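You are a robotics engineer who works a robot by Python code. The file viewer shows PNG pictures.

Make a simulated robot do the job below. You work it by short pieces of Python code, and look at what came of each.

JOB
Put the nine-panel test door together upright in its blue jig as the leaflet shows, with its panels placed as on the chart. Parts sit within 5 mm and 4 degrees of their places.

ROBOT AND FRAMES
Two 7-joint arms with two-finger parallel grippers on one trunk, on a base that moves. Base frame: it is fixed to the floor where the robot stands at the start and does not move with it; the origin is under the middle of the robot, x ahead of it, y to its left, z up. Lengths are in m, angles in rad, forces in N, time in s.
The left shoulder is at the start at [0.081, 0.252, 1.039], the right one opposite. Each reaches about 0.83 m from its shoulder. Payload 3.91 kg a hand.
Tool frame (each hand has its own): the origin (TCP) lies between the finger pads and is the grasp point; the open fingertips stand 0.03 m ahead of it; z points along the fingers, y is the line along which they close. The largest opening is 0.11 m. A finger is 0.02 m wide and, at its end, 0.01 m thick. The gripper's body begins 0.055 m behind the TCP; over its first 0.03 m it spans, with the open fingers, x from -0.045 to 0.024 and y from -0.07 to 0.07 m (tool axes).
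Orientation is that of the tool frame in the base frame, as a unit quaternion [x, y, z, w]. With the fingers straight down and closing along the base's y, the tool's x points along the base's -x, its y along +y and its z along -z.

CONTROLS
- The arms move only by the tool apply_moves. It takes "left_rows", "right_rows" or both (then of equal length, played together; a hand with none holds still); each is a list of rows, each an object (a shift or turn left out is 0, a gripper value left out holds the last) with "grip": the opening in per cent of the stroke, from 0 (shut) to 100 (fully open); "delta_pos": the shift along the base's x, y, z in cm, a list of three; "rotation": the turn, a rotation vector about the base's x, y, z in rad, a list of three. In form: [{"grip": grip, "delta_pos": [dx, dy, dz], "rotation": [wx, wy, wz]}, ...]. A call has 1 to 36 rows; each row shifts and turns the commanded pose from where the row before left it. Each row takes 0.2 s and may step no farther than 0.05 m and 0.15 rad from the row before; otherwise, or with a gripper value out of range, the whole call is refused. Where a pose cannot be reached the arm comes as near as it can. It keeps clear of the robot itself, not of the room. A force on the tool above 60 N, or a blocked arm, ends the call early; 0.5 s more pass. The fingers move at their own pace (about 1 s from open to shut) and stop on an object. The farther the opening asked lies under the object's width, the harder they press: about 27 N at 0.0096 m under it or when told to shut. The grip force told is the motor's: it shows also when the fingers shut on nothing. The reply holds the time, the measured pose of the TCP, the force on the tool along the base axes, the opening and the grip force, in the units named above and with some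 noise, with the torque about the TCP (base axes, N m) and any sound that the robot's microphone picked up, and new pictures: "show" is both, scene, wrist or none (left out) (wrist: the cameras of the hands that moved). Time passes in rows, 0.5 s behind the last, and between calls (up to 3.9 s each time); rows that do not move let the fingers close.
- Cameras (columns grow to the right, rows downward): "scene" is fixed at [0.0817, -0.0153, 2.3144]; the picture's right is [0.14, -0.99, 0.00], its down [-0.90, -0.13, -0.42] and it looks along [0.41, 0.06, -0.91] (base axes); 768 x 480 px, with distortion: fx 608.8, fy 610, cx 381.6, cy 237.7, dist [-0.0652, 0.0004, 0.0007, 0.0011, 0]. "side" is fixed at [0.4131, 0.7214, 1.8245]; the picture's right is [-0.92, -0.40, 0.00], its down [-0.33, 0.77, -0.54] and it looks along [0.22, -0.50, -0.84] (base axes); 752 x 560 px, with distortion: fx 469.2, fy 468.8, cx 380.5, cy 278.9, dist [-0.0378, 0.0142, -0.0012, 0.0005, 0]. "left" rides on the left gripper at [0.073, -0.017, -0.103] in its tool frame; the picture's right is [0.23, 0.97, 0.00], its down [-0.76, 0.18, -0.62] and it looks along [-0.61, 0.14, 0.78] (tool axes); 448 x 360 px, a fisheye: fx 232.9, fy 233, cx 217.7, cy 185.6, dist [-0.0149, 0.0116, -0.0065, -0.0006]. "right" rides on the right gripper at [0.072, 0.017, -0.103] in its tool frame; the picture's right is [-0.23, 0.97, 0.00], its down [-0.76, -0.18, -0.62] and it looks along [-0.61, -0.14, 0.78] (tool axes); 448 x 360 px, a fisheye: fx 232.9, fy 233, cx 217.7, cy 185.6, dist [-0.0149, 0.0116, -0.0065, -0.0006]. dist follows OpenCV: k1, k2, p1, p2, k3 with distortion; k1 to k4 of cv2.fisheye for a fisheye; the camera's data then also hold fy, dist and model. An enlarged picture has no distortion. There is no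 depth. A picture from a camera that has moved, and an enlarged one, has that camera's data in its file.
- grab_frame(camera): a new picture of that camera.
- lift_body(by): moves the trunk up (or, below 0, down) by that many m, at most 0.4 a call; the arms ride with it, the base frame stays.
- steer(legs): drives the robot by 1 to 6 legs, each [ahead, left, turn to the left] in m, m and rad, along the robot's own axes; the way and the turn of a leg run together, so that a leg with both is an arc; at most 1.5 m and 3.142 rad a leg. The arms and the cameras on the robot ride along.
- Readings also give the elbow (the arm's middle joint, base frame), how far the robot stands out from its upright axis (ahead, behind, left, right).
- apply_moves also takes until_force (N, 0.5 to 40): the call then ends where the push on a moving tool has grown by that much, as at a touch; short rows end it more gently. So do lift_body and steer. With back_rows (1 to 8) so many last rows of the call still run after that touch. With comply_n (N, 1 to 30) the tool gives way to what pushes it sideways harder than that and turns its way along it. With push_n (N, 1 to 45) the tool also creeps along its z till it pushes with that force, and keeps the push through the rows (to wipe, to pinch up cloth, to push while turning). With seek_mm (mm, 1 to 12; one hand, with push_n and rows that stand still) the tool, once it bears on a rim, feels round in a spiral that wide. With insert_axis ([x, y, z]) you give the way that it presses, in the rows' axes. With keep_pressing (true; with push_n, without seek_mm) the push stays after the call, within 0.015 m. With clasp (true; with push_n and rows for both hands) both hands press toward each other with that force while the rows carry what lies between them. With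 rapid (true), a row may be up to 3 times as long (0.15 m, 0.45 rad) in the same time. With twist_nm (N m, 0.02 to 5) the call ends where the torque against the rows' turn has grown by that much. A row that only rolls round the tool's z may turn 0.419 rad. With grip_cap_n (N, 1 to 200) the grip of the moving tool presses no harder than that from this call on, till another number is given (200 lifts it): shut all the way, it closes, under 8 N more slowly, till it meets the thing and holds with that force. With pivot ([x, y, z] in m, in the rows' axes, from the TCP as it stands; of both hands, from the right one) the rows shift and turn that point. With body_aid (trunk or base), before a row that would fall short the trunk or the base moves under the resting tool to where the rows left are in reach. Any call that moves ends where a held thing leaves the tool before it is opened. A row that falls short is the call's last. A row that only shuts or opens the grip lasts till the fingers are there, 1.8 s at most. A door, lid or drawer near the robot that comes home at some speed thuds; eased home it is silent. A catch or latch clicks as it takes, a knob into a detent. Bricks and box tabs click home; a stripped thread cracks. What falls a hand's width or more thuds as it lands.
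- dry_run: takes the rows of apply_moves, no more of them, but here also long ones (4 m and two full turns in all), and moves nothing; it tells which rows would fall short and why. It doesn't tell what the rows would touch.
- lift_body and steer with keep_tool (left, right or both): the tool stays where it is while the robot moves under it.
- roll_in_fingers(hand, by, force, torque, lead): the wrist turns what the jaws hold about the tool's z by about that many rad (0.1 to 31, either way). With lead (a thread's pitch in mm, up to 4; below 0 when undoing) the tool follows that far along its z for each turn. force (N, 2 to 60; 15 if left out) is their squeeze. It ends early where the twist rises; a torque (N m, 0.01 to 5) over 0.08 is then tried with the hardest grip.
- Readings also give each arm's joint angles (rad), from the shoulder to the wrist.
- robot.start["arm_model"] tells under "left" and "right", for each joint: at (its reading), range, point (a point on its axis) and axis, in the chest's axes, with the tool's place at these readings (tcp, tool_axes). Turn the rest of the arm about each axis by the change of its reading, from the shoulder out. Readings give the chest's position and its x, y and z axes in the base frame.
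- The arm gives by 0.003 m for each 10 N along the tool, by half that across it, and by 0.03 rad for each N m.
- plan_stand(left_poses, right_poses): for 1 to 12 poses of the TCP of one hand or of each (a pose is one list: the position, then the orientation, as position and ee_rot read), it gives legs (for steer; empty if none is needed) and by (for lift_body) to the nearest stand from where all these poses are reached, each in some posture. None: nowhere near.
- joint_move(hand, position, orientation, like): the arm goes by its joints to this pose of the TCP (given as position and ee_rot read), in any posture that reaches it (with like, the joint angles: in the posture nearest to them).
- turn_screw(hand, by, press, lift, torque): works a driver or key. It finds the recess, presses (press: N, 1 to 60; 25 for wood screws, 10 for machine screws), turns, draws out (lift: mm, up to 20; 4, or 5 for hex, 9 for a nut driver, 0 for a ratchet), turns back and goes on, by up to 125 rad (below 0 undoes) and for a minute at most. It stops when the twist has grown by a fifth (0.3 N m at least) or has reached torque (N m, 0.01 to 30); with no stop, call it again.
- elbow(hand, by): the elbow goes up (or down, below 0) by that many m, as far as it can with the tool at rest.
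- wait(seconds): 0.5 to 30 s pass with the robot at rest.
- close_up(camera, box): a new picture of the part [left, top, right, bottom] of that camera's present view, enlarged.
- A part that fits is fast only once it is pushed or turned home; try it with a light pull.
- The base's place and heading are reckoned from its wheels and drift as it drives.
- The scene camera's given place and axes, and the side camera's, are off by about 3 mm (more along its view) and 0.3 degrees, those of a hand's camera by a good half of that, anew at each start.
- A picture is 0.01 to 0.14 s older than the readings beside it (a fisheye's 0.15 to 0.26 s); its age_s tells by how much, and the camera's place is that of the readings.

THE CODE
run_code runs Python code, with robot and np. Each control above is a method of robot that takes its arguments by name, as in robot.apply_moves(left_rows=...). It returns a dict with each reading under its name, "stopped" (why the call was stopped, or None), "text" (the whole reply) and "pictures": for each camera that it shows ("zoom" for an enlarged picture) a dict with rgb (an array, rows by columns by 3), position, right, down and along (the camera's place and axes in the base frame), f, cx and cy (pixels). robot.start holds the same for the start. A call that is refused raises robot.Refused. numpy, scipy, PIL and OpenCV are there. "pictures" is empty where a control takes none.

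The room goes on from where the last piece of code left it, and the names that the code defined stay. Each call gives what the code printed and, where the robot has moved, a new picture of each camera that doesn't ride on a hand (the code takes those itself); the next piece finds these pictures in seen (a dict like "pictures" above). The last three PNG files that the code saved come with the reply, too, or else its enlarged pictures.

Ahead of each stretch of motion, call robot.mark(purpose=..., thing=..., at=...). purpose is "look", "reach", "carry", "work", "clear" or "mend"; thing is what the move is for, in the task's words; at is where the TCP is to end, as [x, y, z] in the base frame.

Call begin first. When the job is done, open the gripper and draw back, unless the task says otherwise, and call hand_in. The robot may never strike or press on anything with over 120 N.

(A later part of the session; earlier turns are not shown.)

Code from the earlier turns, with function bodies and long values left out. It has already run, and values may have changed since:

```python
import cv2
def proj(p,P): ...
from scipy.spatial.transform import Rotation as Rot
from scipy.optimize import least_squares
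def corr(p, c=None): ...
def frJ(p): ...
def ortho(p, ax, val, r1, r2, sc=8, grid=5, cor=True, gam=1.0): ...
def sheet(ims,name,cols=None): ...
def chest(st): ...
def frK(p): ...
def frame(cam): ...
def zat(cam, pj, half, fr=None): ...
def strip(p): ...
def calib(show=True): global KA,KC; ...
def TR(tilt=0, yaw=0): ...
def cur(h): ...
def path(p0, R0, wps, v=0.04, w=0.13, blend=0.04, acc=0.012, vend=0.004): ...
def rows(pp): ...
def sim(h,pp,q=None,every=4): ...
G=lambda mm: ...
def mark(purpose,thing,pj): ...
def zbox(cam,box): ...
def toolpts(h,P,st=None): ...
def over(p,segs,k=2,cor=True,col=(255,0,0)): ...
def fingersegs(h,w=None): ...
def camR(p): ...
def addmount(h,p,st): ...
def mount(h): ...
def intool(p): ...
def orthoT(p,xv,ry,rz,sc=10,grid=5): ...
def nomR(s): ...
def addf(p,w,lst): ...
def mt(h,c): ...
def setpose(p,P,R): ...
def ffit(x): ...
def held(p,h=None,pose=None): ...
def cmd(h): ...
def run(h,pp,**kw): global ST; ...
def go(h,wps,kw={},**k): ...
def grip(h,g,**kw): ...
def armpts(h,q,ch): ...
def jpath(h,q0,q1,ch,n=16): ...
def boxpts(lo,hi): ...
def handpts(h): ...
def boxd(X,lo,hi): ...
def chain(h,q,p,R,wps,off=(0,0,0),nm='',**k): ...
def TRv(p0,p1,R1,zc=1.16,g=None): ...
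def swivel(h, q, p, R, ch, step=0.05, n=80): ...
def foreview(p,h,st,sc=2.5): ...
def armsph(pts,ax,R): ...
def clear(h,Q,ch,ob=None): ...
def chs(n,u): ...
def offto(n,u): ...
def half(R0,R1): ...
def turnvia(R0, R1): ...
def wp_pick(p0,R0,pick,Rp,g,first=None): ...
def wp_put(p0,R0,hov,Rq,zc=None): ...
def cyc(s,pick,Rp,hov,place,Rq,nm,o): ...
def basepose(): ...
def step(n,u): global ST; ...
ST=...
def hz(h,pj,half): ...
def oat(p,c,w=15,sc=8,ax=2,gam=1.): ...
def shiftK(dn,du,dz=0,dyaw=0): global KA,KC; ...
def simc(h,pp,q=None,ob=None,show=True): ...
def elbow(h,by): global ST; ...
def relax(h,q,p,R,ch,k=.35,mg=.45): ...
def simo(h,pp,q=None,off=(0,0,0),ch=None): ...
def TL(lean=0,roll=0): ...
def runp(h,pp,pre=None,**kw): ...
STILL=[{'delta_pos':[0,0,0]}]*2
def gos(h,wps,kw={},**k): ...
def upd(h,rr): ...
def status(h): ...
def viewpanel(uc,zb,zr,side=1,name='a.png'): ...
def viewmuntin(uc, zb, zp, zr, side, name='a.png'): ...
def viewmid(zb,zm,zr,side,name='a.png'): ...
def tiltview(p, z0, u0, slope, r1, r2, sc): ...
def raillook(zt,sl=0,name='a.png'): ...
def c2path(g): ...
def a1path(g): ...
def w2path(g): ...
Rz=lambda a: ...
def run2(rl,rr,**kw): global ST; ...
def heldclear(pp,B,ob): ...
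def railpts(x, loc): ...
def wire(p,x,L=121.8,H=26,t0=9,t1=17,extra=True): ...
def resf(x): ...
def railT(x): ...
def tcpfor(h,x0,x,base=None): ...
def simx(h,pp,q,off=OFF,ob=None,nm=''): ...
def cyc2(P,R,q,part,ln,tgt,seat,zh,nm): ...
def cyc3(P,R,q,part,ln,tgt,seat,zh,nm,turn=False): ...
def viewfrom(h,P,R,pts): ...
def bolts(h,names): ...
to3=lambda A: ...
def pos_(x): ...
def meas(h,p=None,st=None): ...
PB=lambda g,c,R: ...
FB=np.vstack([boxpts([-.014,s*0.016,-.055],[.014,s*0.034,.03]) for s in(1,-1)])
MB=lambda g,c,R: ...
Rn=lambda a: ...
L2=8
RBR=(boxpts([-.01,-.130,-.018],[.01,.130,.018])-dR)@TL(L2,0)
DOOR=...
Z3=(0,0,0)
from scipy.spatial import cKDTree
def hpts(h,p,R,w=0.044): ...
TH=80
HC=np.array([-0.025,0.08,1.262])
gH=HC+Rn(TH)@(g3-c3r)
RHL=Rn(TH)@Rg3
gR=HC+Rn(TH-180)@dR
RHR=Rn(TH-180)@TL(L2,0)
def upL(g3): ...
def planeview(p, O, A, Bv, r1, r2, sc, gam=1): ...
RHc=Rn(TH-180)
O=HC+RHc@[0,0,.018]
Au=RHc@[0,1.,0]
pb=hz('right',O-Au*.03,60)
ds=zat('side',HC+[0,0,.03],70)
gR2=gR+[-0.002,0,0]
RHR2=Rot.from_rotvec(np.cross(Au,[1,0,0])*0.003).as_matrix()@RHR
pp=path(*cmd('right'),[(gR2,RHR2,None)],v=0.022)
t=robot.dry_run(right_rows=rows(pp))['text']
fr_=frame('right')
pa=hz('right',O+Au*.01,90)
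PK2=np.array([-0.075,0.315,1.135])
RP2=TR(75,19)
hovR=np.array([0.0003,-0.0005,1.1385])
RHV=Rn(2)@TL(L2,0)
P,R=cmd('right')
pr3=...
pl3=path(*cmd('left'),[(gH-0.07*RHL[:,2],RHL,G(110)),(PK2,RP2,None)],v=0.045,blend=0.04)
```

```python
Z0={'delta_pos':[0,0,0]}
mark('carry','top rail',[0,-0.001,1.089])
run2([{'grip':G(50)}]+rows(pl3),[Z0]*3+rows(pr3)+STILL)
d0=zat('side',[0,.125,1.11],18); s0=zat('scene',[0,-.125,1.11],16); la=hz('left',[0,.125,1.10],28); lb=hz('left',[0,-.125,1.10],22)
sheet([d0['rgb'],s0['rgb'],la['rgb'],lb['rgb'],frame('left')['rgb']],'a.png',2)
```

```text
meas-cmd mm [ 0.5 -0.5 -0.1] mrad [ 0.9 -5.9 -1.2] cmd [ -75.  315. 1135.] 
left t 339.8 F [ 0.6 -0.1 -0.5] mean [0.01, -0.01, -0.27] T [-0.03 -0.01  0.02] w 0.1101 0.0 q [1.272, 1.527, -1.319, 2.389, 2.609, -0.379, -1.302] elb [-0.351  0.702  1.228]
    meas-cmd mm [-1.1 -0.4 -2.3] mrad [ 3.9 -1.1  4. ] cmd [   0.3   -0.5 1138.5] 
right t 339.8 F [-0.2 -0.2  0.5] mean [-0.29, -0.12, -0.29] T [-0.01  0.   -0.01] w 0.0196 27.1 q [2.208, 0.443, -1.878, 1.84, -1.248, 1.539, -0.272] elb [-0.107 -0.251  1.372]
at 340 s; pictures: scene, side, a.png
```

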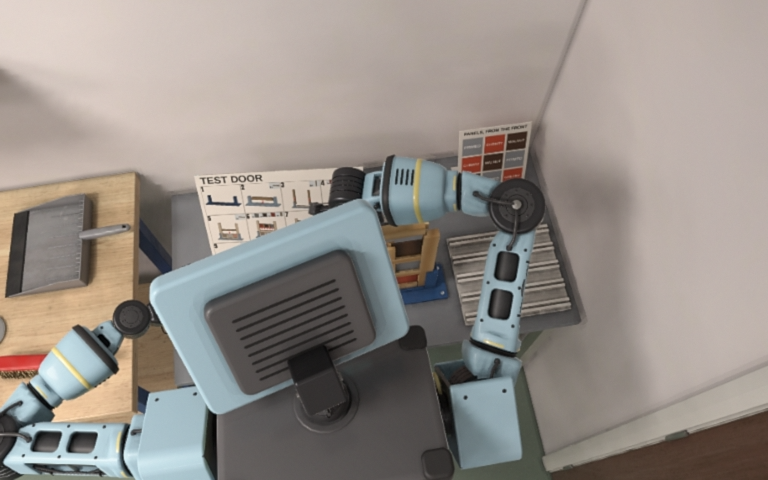

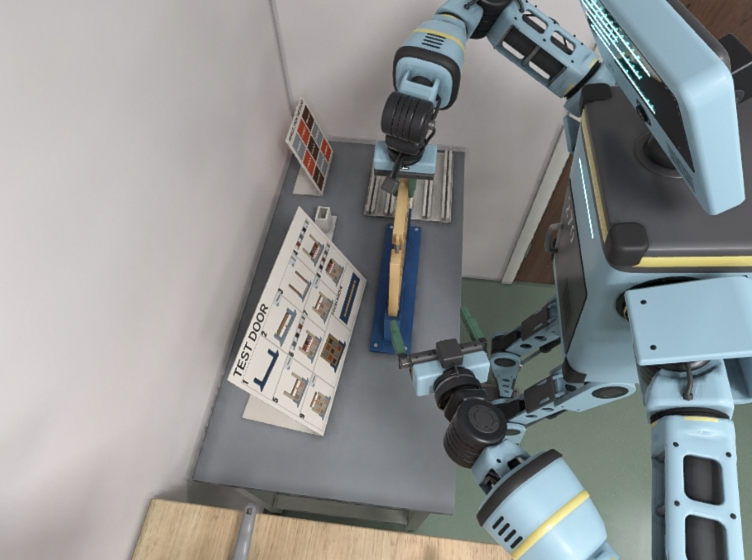

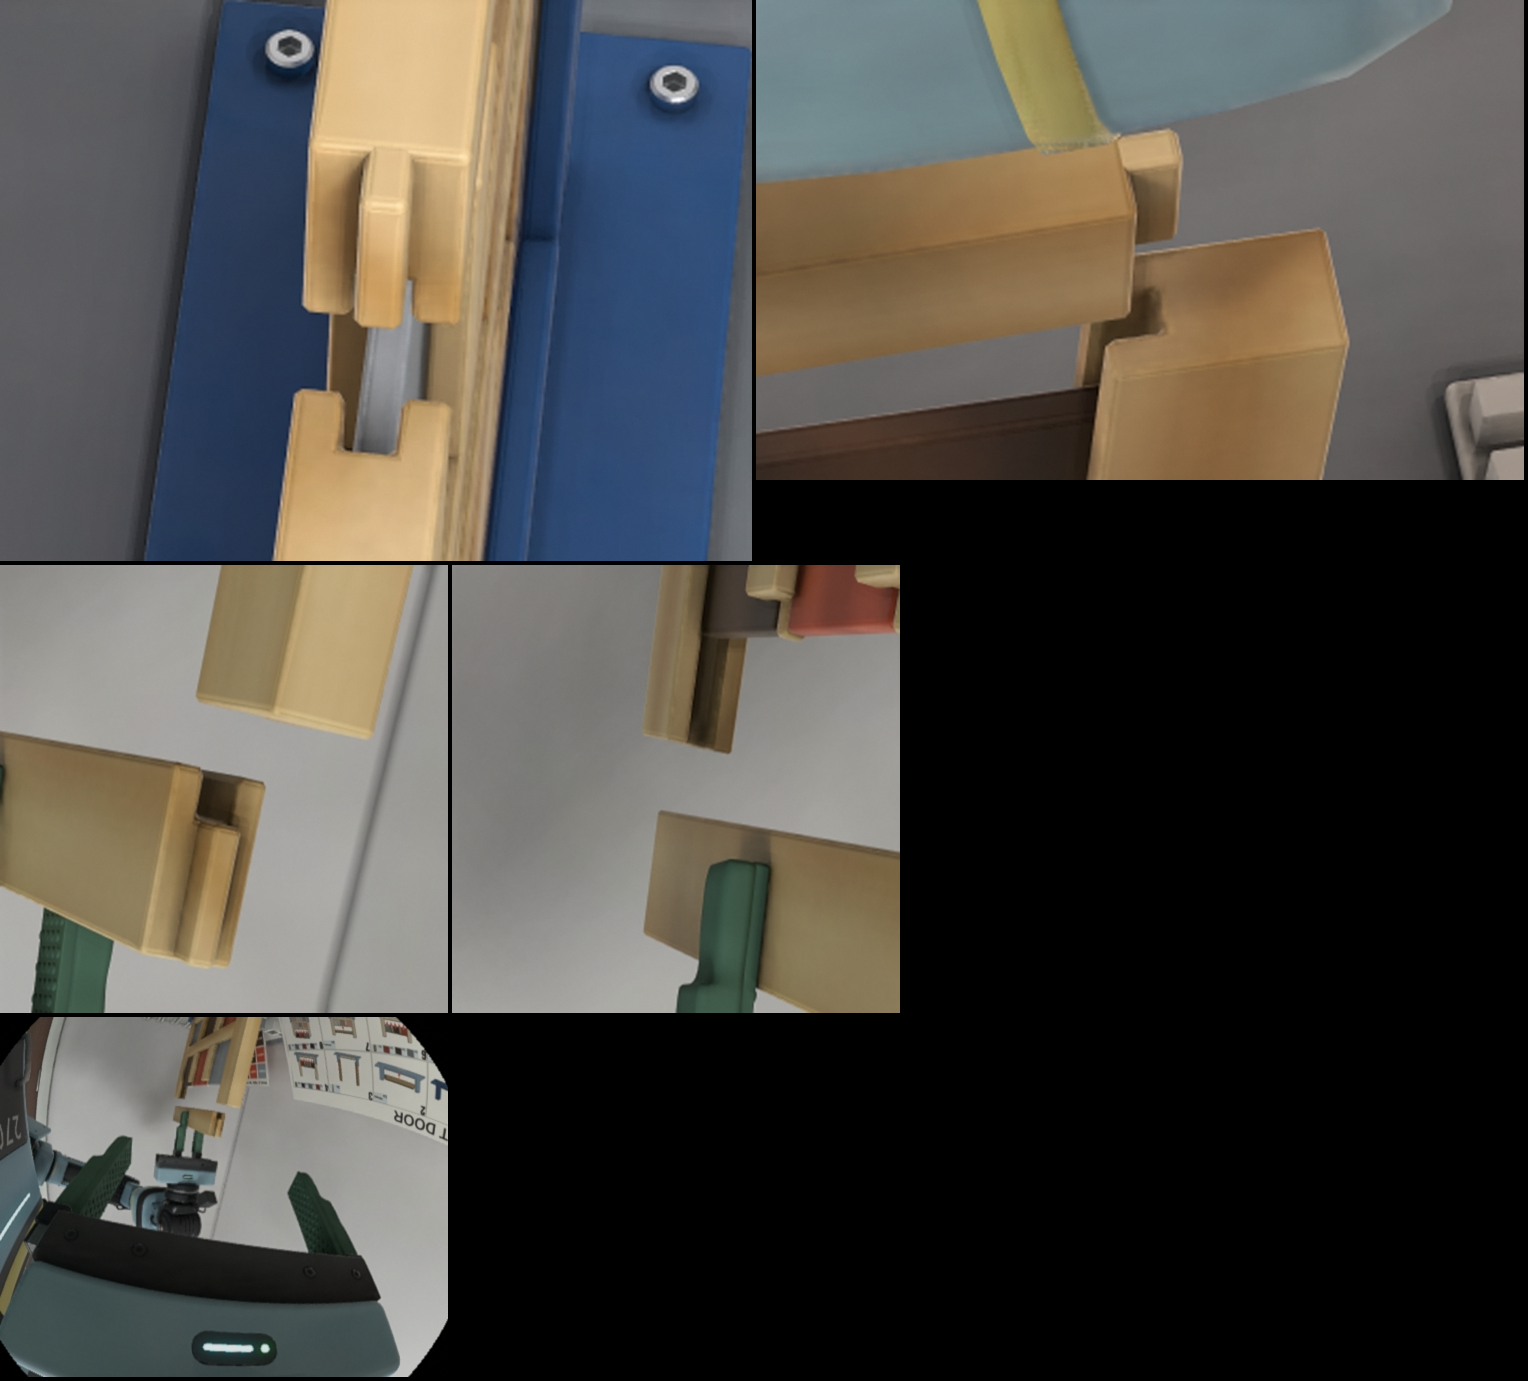

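```python
Lh=121.8; Hh=36
pics={'d':d0,'s':s0,'a':la,'b':lb}
ref={'d':[([10,123.2,1083.5],(294,388)),([-10,123.2,1083.5],(451,402))],
     's':[([-10,-157.5,1083.5],(593,345)),([10,-157.5,1083.5],(569,228)),([-10,-121.5,1083.5],(355,379))],
     'a':[([-10,123.2,1083.5],(195,134)),([-10,159.2,1083.5],(275,151)),([10,159.2,1083.5],(373,175))],
     'b':[([-10,-157.5,1083.5],(190,169)),([-10,-121.5,1083.5],(237,178)),([10,-121.5,1083.5],(280,189))]}
ob={'d':[([10,Lh,Hh],(308,143)),([-10,Lh,Hh],(471,155)),([10,Lh,0],(301,310)),([-10,Lh,0],(460,324))],
    's':[([-10,-Lh,Hh],(380,212)),([-10,-Lh,0],(375,318))],
    'a':[([-10,Lh,0],(172,196)),([-10,Lh,Hh],(141,388)),([10,Lh,0],(267,218)),([10,Lh,Hh],(229,404))],
    'b':[([-10,-Lh,0],(209,245)),([-10,-Lh,Hh],(190,370))]}
pj_=lambda k,Pm: proj(corr(pics[k]),(frJ if pics[k]['cam'] in('scene','side') else frK)(Pm))
offs={k:np.mean([np.array(uv)-pj_(k,np.array([P_])/1000)[0] for P_,uv in v],0) for k,v in ref.items()}
for k,v in ref.items(): print(k,offs[k].round(1),[(np.array(uv)-pj_(k,np.array([P_])/1000)[0]-offs[k]).round(1).tolist() for P_,uv in v])
def resf(x): return np.concatenate([pj_(k,railpts(x,[l]))[0]+offs[k]-uv for k,v in ob.items() for l,uv in v]+[[x[5]*.05]])
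X=least_squares(resf,[0,0,1097,0,35,0]); print(X.x.round(1),X.fun.round(1))
print((railpts(X.x,[[0,Lh,0],[0,-Lh,0],[0,126,9],[0,-126,9]])*1000).round(1))
J_=X.jac; print('sd',(2*np.sqrt(np.diag(np.linalg.inv(J_.T@J_)))).round(2))
d2=zat('side',[0,.06,1.135],30); zt=X.x[2]+36-X.x[4]*.122
sheet([tiltview(d2,zt,122,-X.x[4]/1000,(-10,135),(-15,15),10),tiltview(hz('right',[0,0.03,1.135],110),zt,122,-X.x[4]/1000,(-50,85),(-15,15),10),ortho(hz('right',[0,0.06,1.05],60),2,984,(0,135),(-15,20),10)],'b.png',1)
```

```text
d [-2.3 -1.1] [[-0.2, 0.5], [0.2, -0.5]]
s [0.7 1.7] [[-0.4, -0.6], [1.8, 1.4], [-1.4, -0.9]]
a [ 6.7 12.7] [[1.2, -1.4], [2.1, 2.2], [-3.3, -0.8]]
b [13.4  8.2] [[-7.0, -1.3], [15.0, 3.5], [-8.0, -2.1]]
[  -0.    -2.1 1098.9    2.    35.9    2. ] [-1.1  0.3 -0.6  3.2  0.5  3.4 -0.7  3.9  7.3  1.1  4.9  1.6  0.9  0.9 -3.5  3.3  0.   1.1 -0.2  3.5  2.5  1.3  6.   2.2  0.1]
[[  -0.3  119.7 1094.5]
 [   0.2 -123.8 1103.3]
 [  -0.3  124.2 1103.4]
 [   0.2 -127.7 1112.4]]
sd [0.16 0.15 0.21 1.1  1.63 4.88]
at 340 s; pictures: b.png
```

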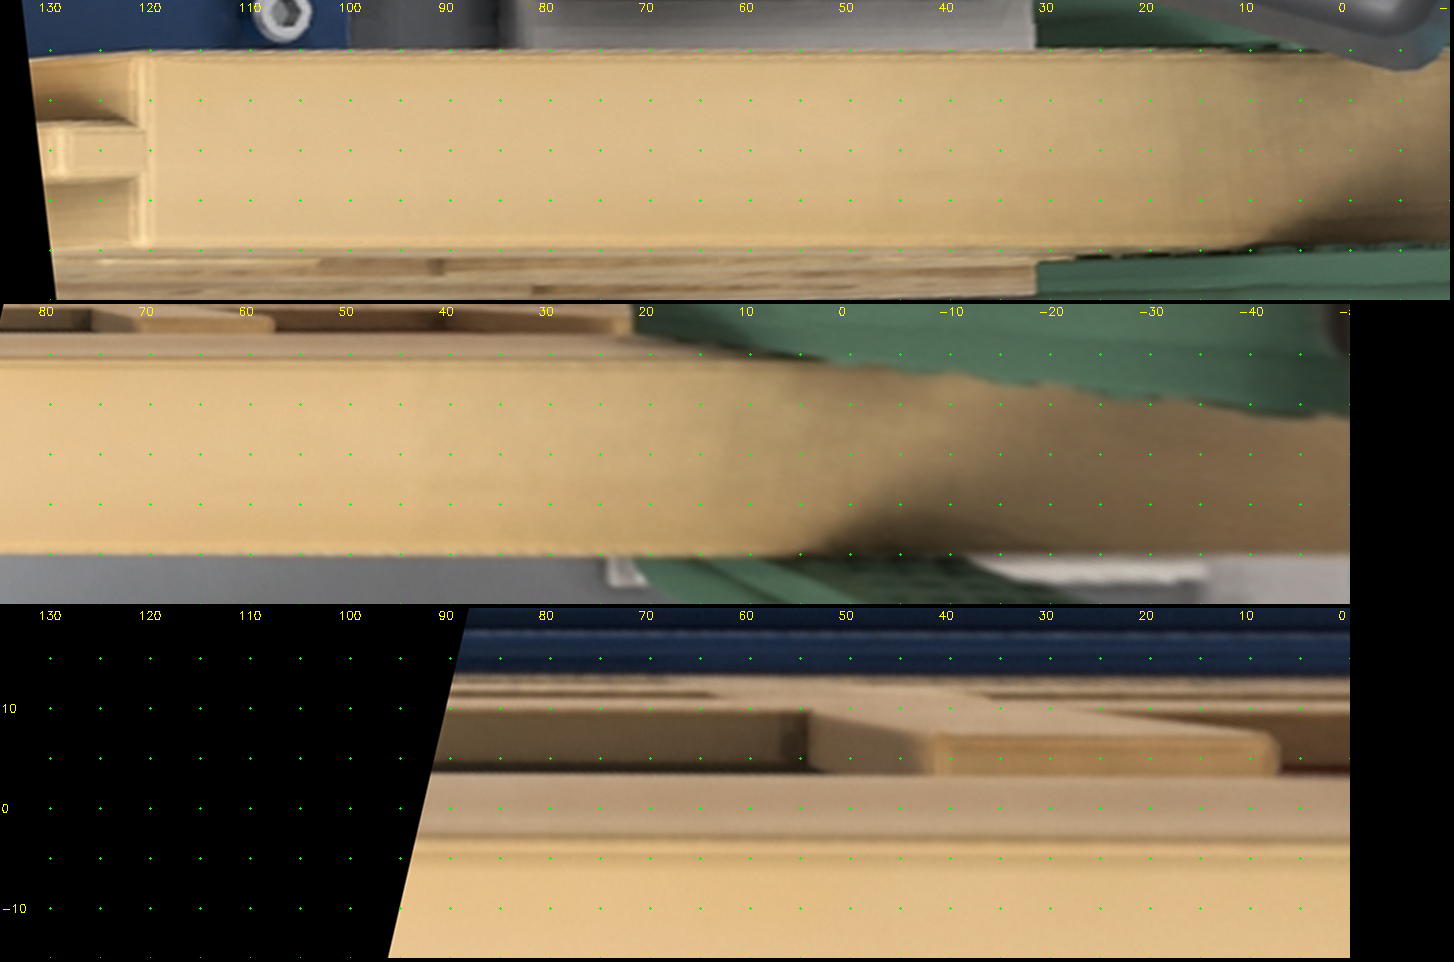

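```python
ref['b']=[ref['b'][0],ref['b'][2]]
offs={k:np.mean([np.array(uv)-pj_(k,np.array([P_])/1000)[0] for P_,uv in v],0) for k,v in ref.items()}
X=least_squares(resf,[0,0,1097,0,35,0]); print(X.x.round(1),X.fun.round(1))
assert abs(X.x[0])<1 and abs(X.x[1]+2.1)<0.8 and abs(X.x[4]-36)<5
x0=X.x.copy(); B0=cmd('right'); ro=x0[5]
seq=[[0.0,-0.1,1091.0,0,36,ro],[0.0,-0.2,1083.9,0,36,ro],[0.0,1.8,1083.6,0,36,ro],[0.0,1.8,1078.8,0,1,ro],[0.0,0.9,1076.5,0,0,ro],[0.0,0.8,1070,0,0,ro]]
pp=[(B0[0],B0[1],None)]; prev=x0
for x,k in zip(seq,(2,2,2,3,1,2)):
    for t in np.arange(1,k+1)/k: pp.append((*tcpfor('right',x0,prev+(np.array(x)-prev)*t,B0),None))
    prev=np.array(x)
n1=len(pp)
pp+=path(pp[-1][0],pp[-1][1],[(pp[-1][0]-[0,0,(1070-1044)/1000],None,None)],v=0.007,acc=0.003,vend=0.002)[1:]
print(n1,len(pp),[round(float(p[0][2])*1000,1) for p in pp[n1-1:]],'seat expected',(B0[0][2]*1000-(x0[2]-1047.3)).round(1))
simc('right',pp)
run('right',pp,until_force=7)
d0=zat('side',[0,.125,1.08],18); s0=zat('scene',[0,-.125,1.07],16); la=hz('left',[0,.11,1.06],32); lb=hz('left',[0,-.07,1.06],26)
sheet([d0['rgb'],s0['rgb'],np.asarray(la['rgb'])[::-1,::-1],np.asarray(lb['rgb'])[::-1,::-1]],'a.png',2)
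```

```text
[   0.3   -2.  1098.7    4.8   34.     1.9] [-1.   0.4 -0.6  2.8  0.4  3.8 -0.7  4.   6.6 -1.8  3.8 -1.2  1.   0.9 -3.6  3.3  0.2  1.2 -0.3  3.5 -2.5 -1.5  0.9 -0.7  0.1]
13 18 [1109.9, 1106.0, 1099.5, 1092.9, 1087.1, 1083.9] seat expected 1087.1
  n 17 q [ 2.17  0.45 -1.99  1.89 -1.31  1.39 -0.24] elb [-0.1  -0.25  1.36] err 0.000 {'stL': (128, 77), 'stR': (155, 105), 'wall': (237, 514)} end {'stL': (128, 77), 'stR': (155, 105), 'wall': (237, 514)}
    meas-cmd mm [-2.2 -0.1  1.2] mrad [ 1.2 -3.  10.1] cmd [   0.     1.  1083.9] 
right t 343.7 F [ 0.6 -1.1  5.3] mean None T [0.03 0.04 0.  ] w 0.0196 27.2 q [2.147, 0.447, -1.936, 1.88, -1.326, 1.428, -0.237] elb [-0.093 -0.251  1.35 ]
at 344 s; pictures: scene, side, a.png
```

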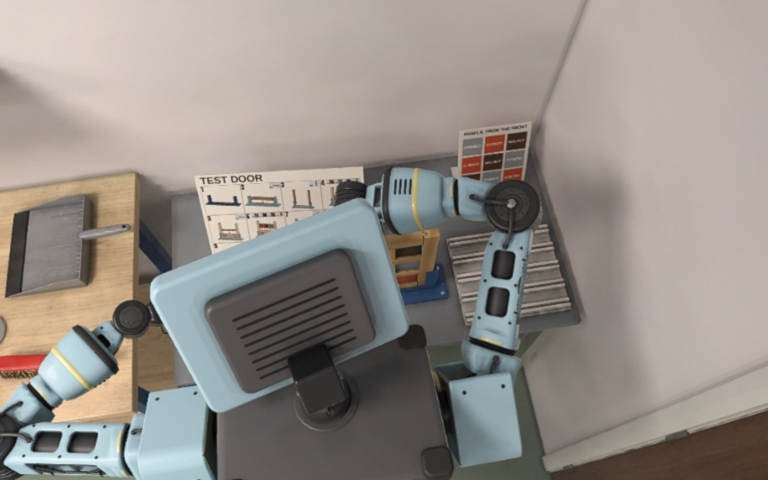

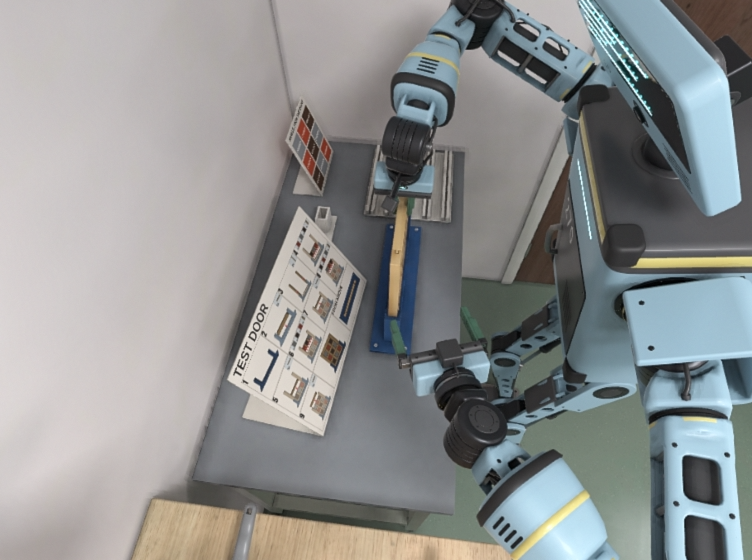

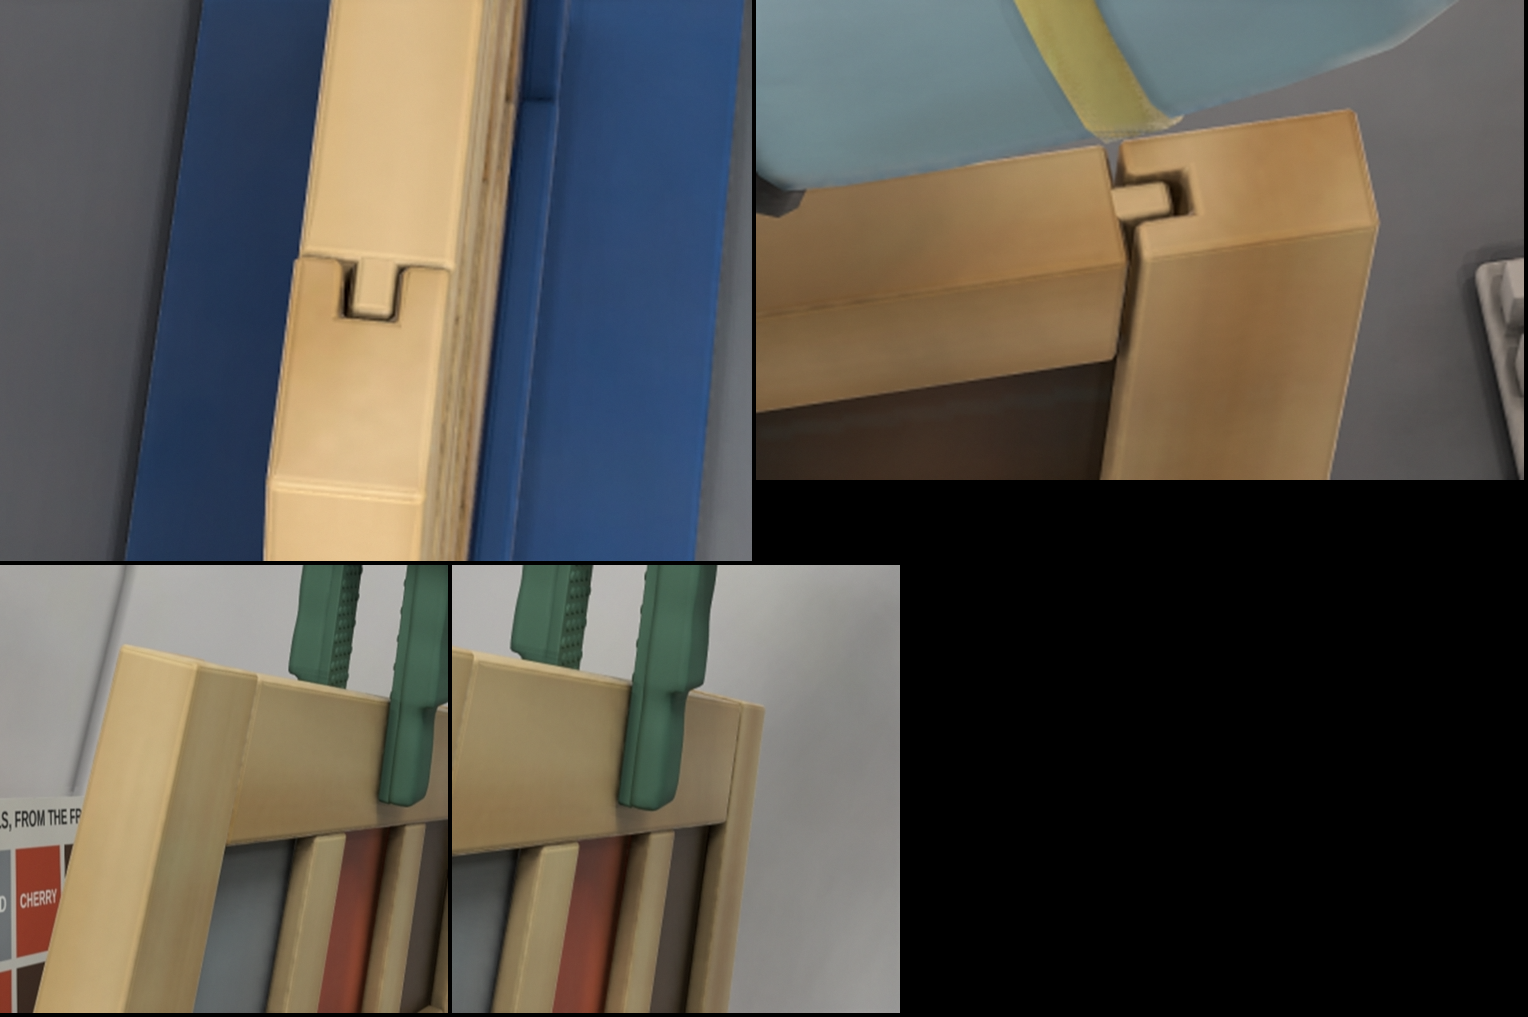

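```python
sheet([ortho(d0,2,1083.5,(95,165),(-16,16),10),ortho(s0,2,1083.5,(-165,-95),(-16,16),10)],'a.png',1)
P,R=cmd('right')
END=np.array([-0.17,-0.17,1.13]); RE=TL(-20,0)
pe=path(P,R,[(P+[0,0,.06],R,None),([-0.07,-0.06,1.165],None,None),(END,RE,None)],v=0.04,blend=0.04)
simx('right',pe,None,Z3,DOOR,'away'); print([(p[0]*1000).round(0).tolist() for p in pe[:6]],heldclear(pe[3:],FB,DOOR))
for E_,R_ in((END,RE),(np.array([-0.13,-0.2,1.13]),TL(-40,0)),(np.array([-0.14,-0.18,1.13]),TL(0,0))):
    uv,c=viewfrom('right',E_,R_,np.array([[0,.16,.78],[0,.16,1.08],[0,-.16,.78],[0,-.16,1.08]])); print(c.round(3),uv.round(0).tolist())
```

```text
away n 10 q [ 2.28  1.58 -1.8   2.51 -1.13  1.46 -0.61] min [ 1.88  1.4  -0.61] max [ 2.51 -1.13  1.48 -0.23] err 0.004 {'door': (95, 50), 'wall': (33, 292), 'bench': (628, 561), 'table': (422, 377)}
[[0.0, 1.0, 1084.0], [0.0, 1.0, 1096.0], [-1.0, 0.0, 1125.0], [-21.0, -18.0, 1150.0], [-50.0, -43.0, 1158.0], [-78.0, -69.0, 1160.0]] {'door': 35, 'wall': 349, 'bench': 649, 'table': 339}
[-0.153 -0.137  1.253] [[273.0, -27.0], [300.0, -121.0], [310.0, 108.0], [407.0, 115.0]]
[-0.113 -0.211  1.257] [[264.0, 30.0], [265.0, -74.0], [300.0, 154.0], [366.0, 106.0]]
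[-0.123 -0.107  1.234] [[249.0, -95.0], [163.0, 492.0], [286.0, 46.0], [385.0, 86.0]]
at 344 s; pictures: a.png
```

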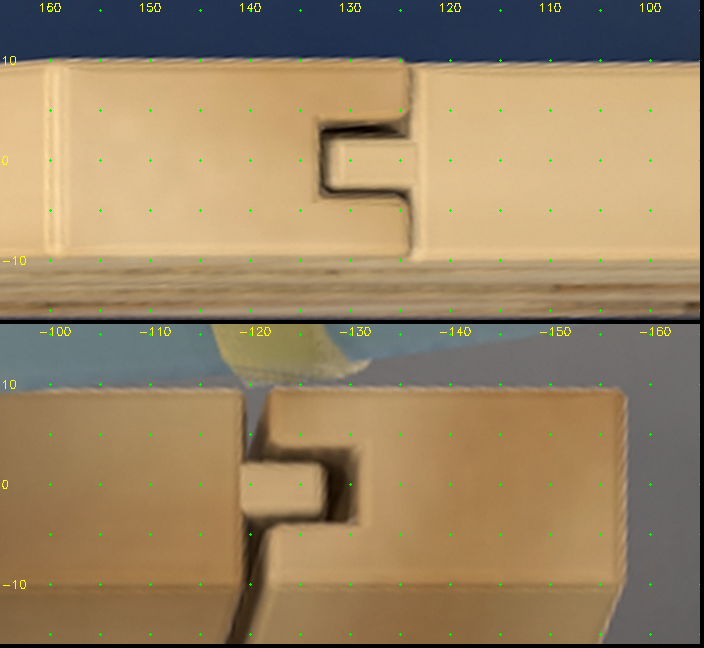

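```python
P,R=cmd('right'); P1=P+[0,-0.0002,0.0015]; P2=P+[0,-0.0012,0.0016]
END=np.array([-0.115,-0.13,1.215]); RE=TL(0,0)
pe=path(P2,R,[(P2+[0,0,.06],R,None),(END,RE,G(80))],v=0.04,blend=0.03)
Q,E,W,er=simo('right',pe); cl=clear('right',Q,chest(ST),DOOR); print(cl,Q[:,3].max(),Q[:,5].max(),er,heldclear(pe[3:],FB,DOOR))
assert cl['wall'][0]>35 and er<0.001
mark('carry','top rail',P2)
run('right',[(P,R,None),(P1,R,None),(P2,R,None)])
mark('clear','top rail',END)
run('right',[{'grip':G(44)}]+rows(pe))
d0=zat('side',[0,.135,1.08],18); s0=zat('scene',[0,-.125,1.07],16); s1=zat('scene',[0,-.1,0.93],45); la=hz('left',[0,.04,1.0],75)
sheet([ortho(d0,2,1083.5,(95,165),(-16,16),10),ortho(s0,2,1083.5,(-165,-95),(-16,16),10),s1['rgb'],np.asarray(la['rgb'])[::-1,::-1],frame('right')['rgb'],zat('side',[0,0,.98],75)['rgb']],'a.png',2)
```

```text
{'door': (97, 52), 'wall': (88, 373), 'bench': (630, 562), 'table': (423, 379)} 2.2912409487774212 1.6475032893715538 1.7031218104786934e-05 {'door': 37, 'wall': 407, 'bench': 649, 'table': 363}
    meas-cmd mm [ 0.2  0.5 -1. ] mrad [ 5.6 -2.3 10.1] cmd [   0.    -0.2 1085.5] 
right t 344.4 F [-0.2  1.   0.9] mean None T [0.03 0.01 0.01] w 0.0196 27.1 q [2.149, 0.45, -1.934, 1.883, -1.326, 1.428, -0.237] elb [-0.093 -0.252  1.35 ]
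    meas-cmd mm [-1.4 -0.2  0.1] mrad [-3.2 -2.4  8.6] cmd [-115. -130. 1215.] 
right t 347.3 F [-0.   0.3  0.5] mean None T [-0.02 -0.02  0.  ] w 0.0797 0.1 q [2.443, 1.038, -1.766, 2.283, -1.047, 1.653, -0.344] elb [-0.24  -0.402  1.365]
at 347 s; pictures: scene, side, a.png
```

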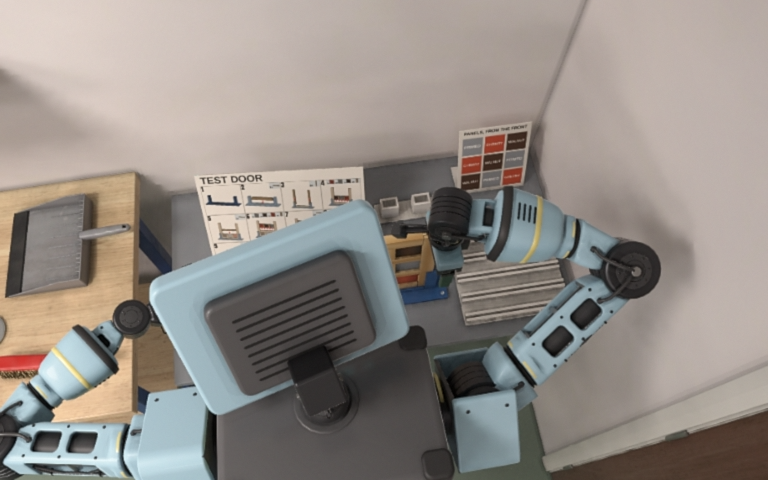

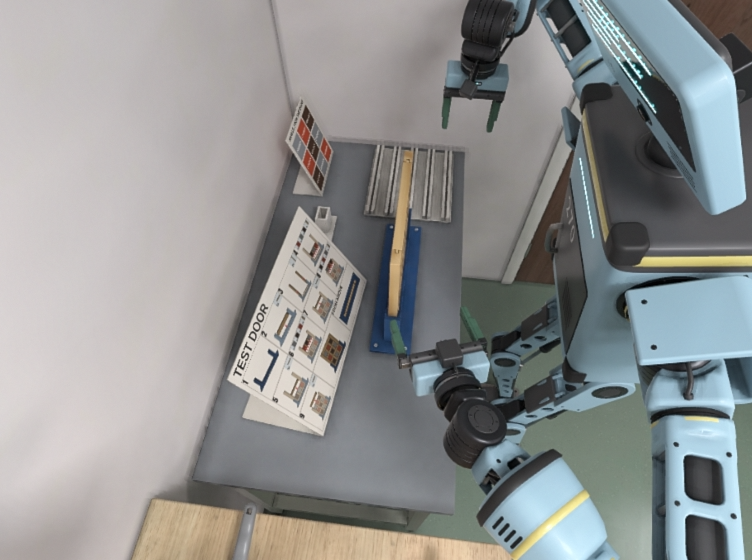

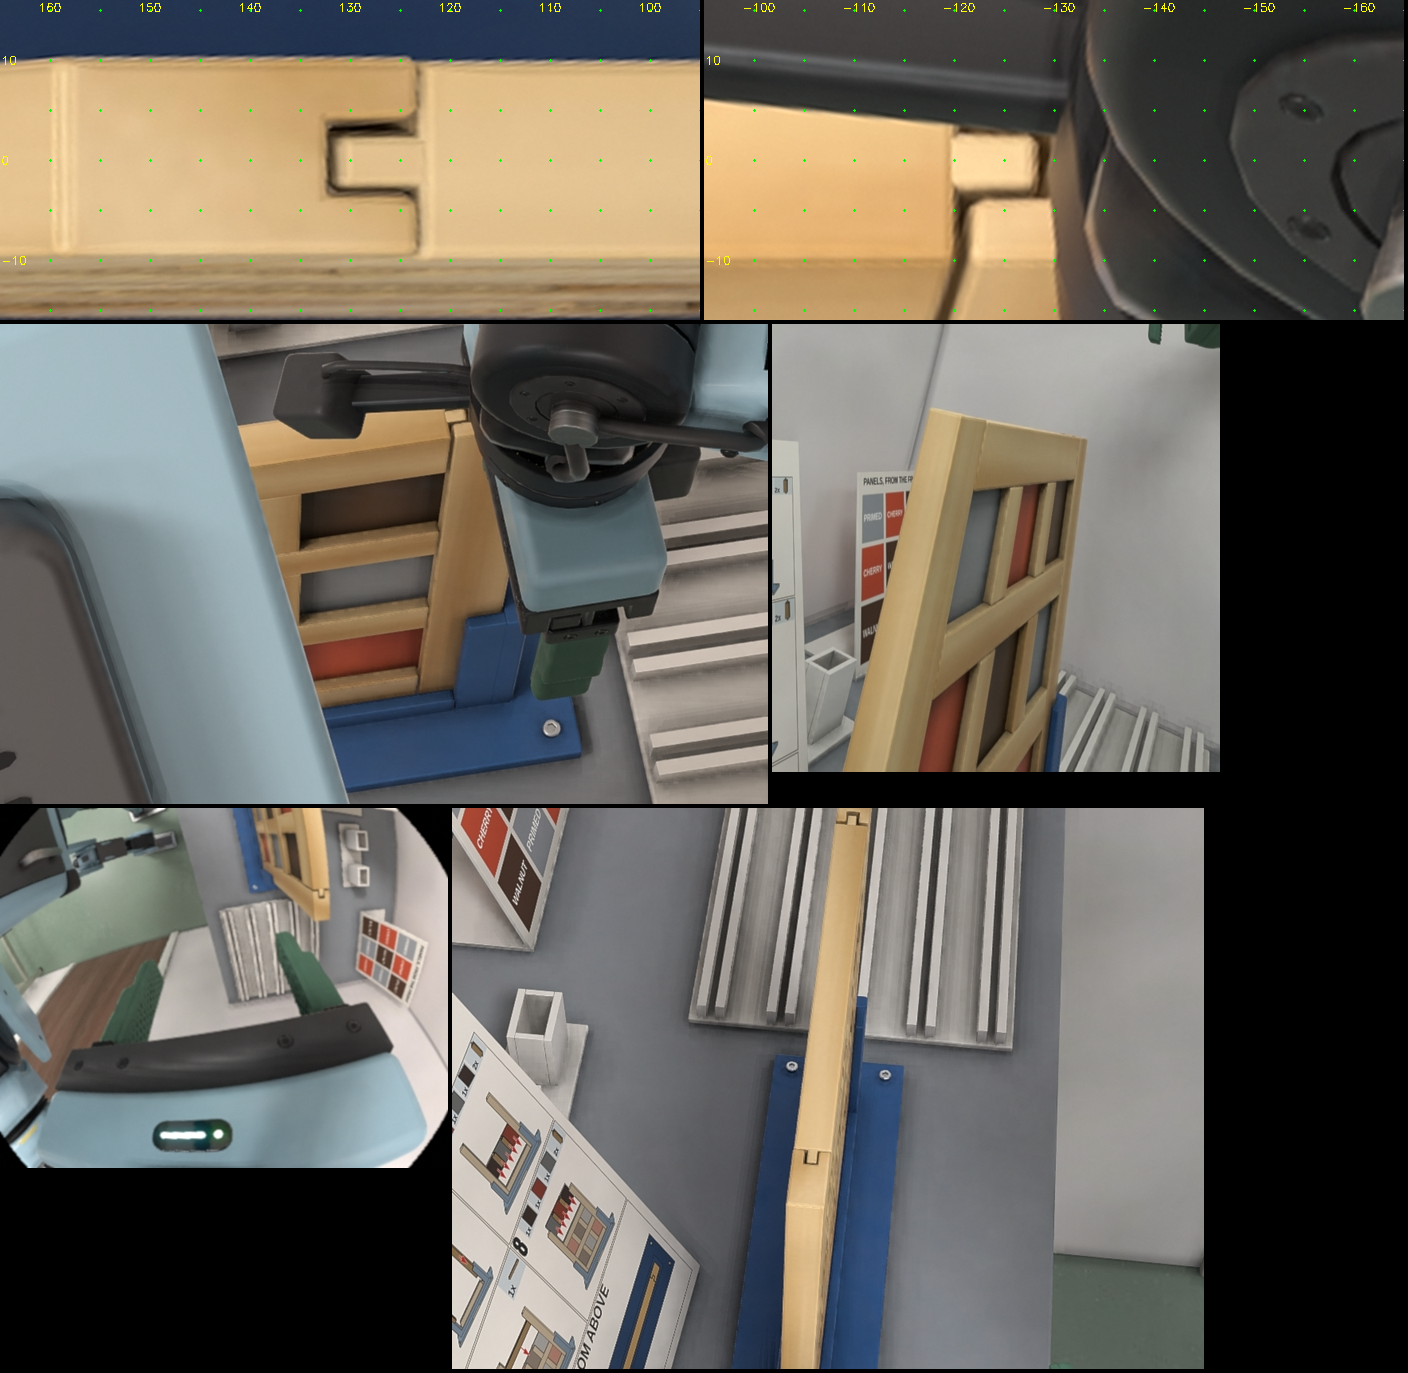

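```python
la=hz('left',[0,.04,1.0],80); ra=hz('right',[0,-0.09,1.03],75); d3=zat('side',[0,-.135,1.08],16); sa=zat('scene',[0,-.08,0.93],40)
sheet([ortho(la,0,-10,(-165,165),(900,1095),3.2,grid=10),ortho(sa,0,-10,(-165,-20),(770,1095),2.4,grid=10),ortho(d3,2,1083.5,(-165,-95),(-16,16),10),ortho(ra,2,1083.5,(-165,-95),(-16,16),10)],'a.png',2)
print(ST['left_gripper_width'],ST['right_gripper_width'],cmd('left')[0],cmd('right')[0])
```

```text
0.1101 0.0797 [-0.075  0.315  1.135] [-0.115 -0.13   1.215]
at 347 s; pictures: a.png
```

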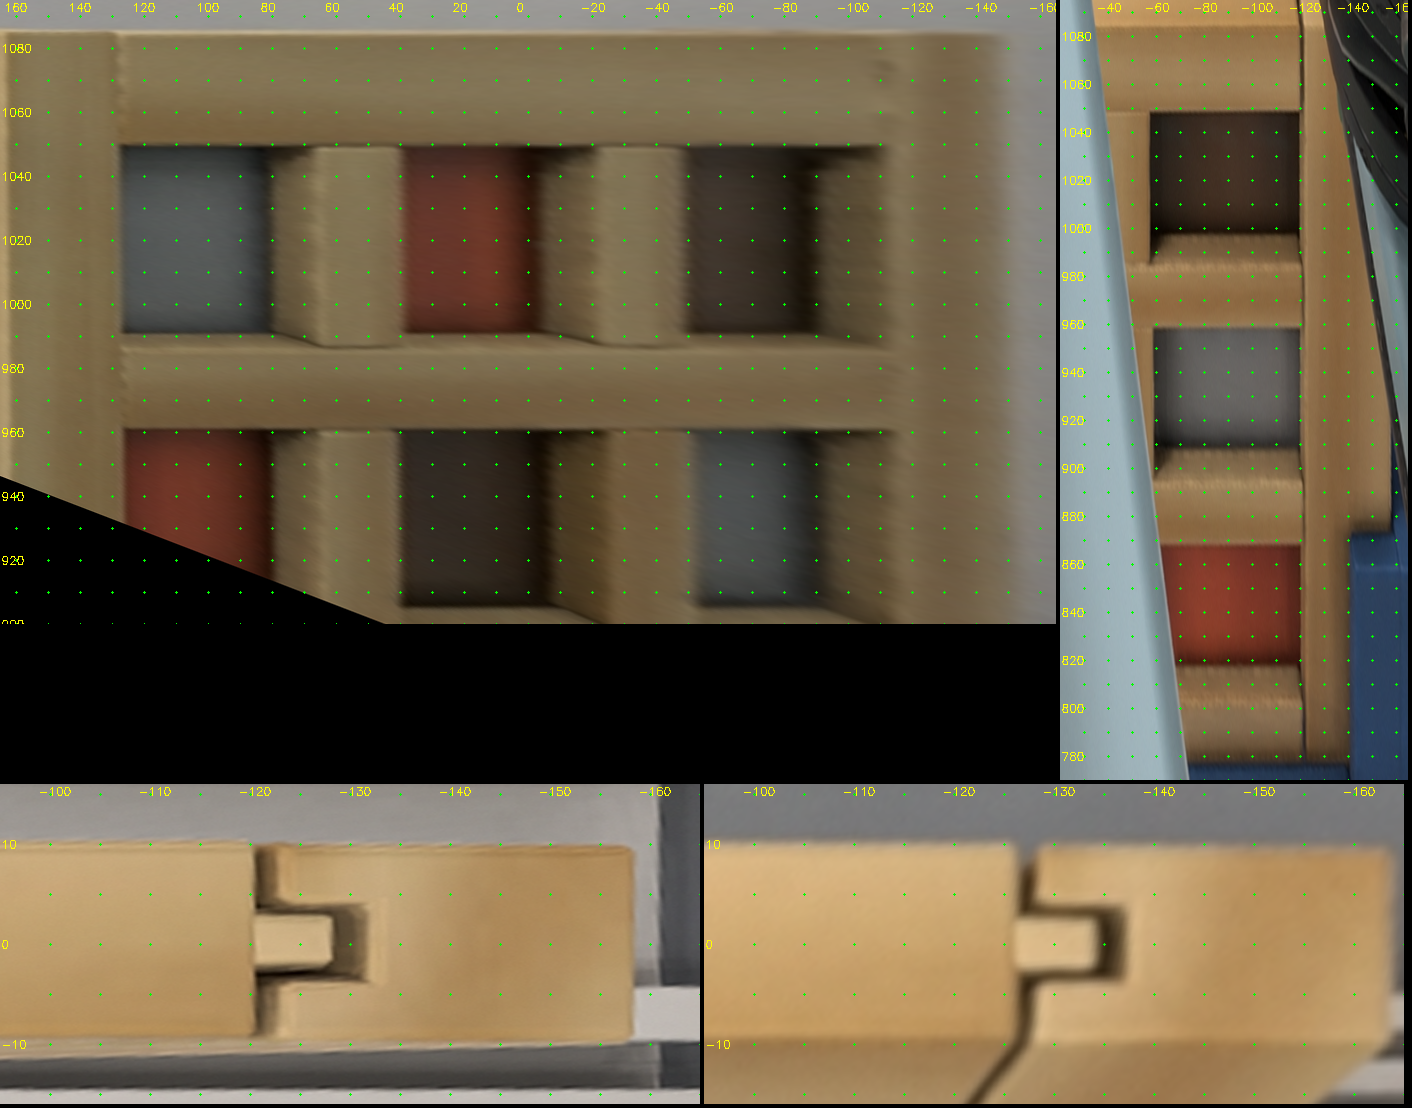

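Request:
hand_in()

```text
Handed in.
```

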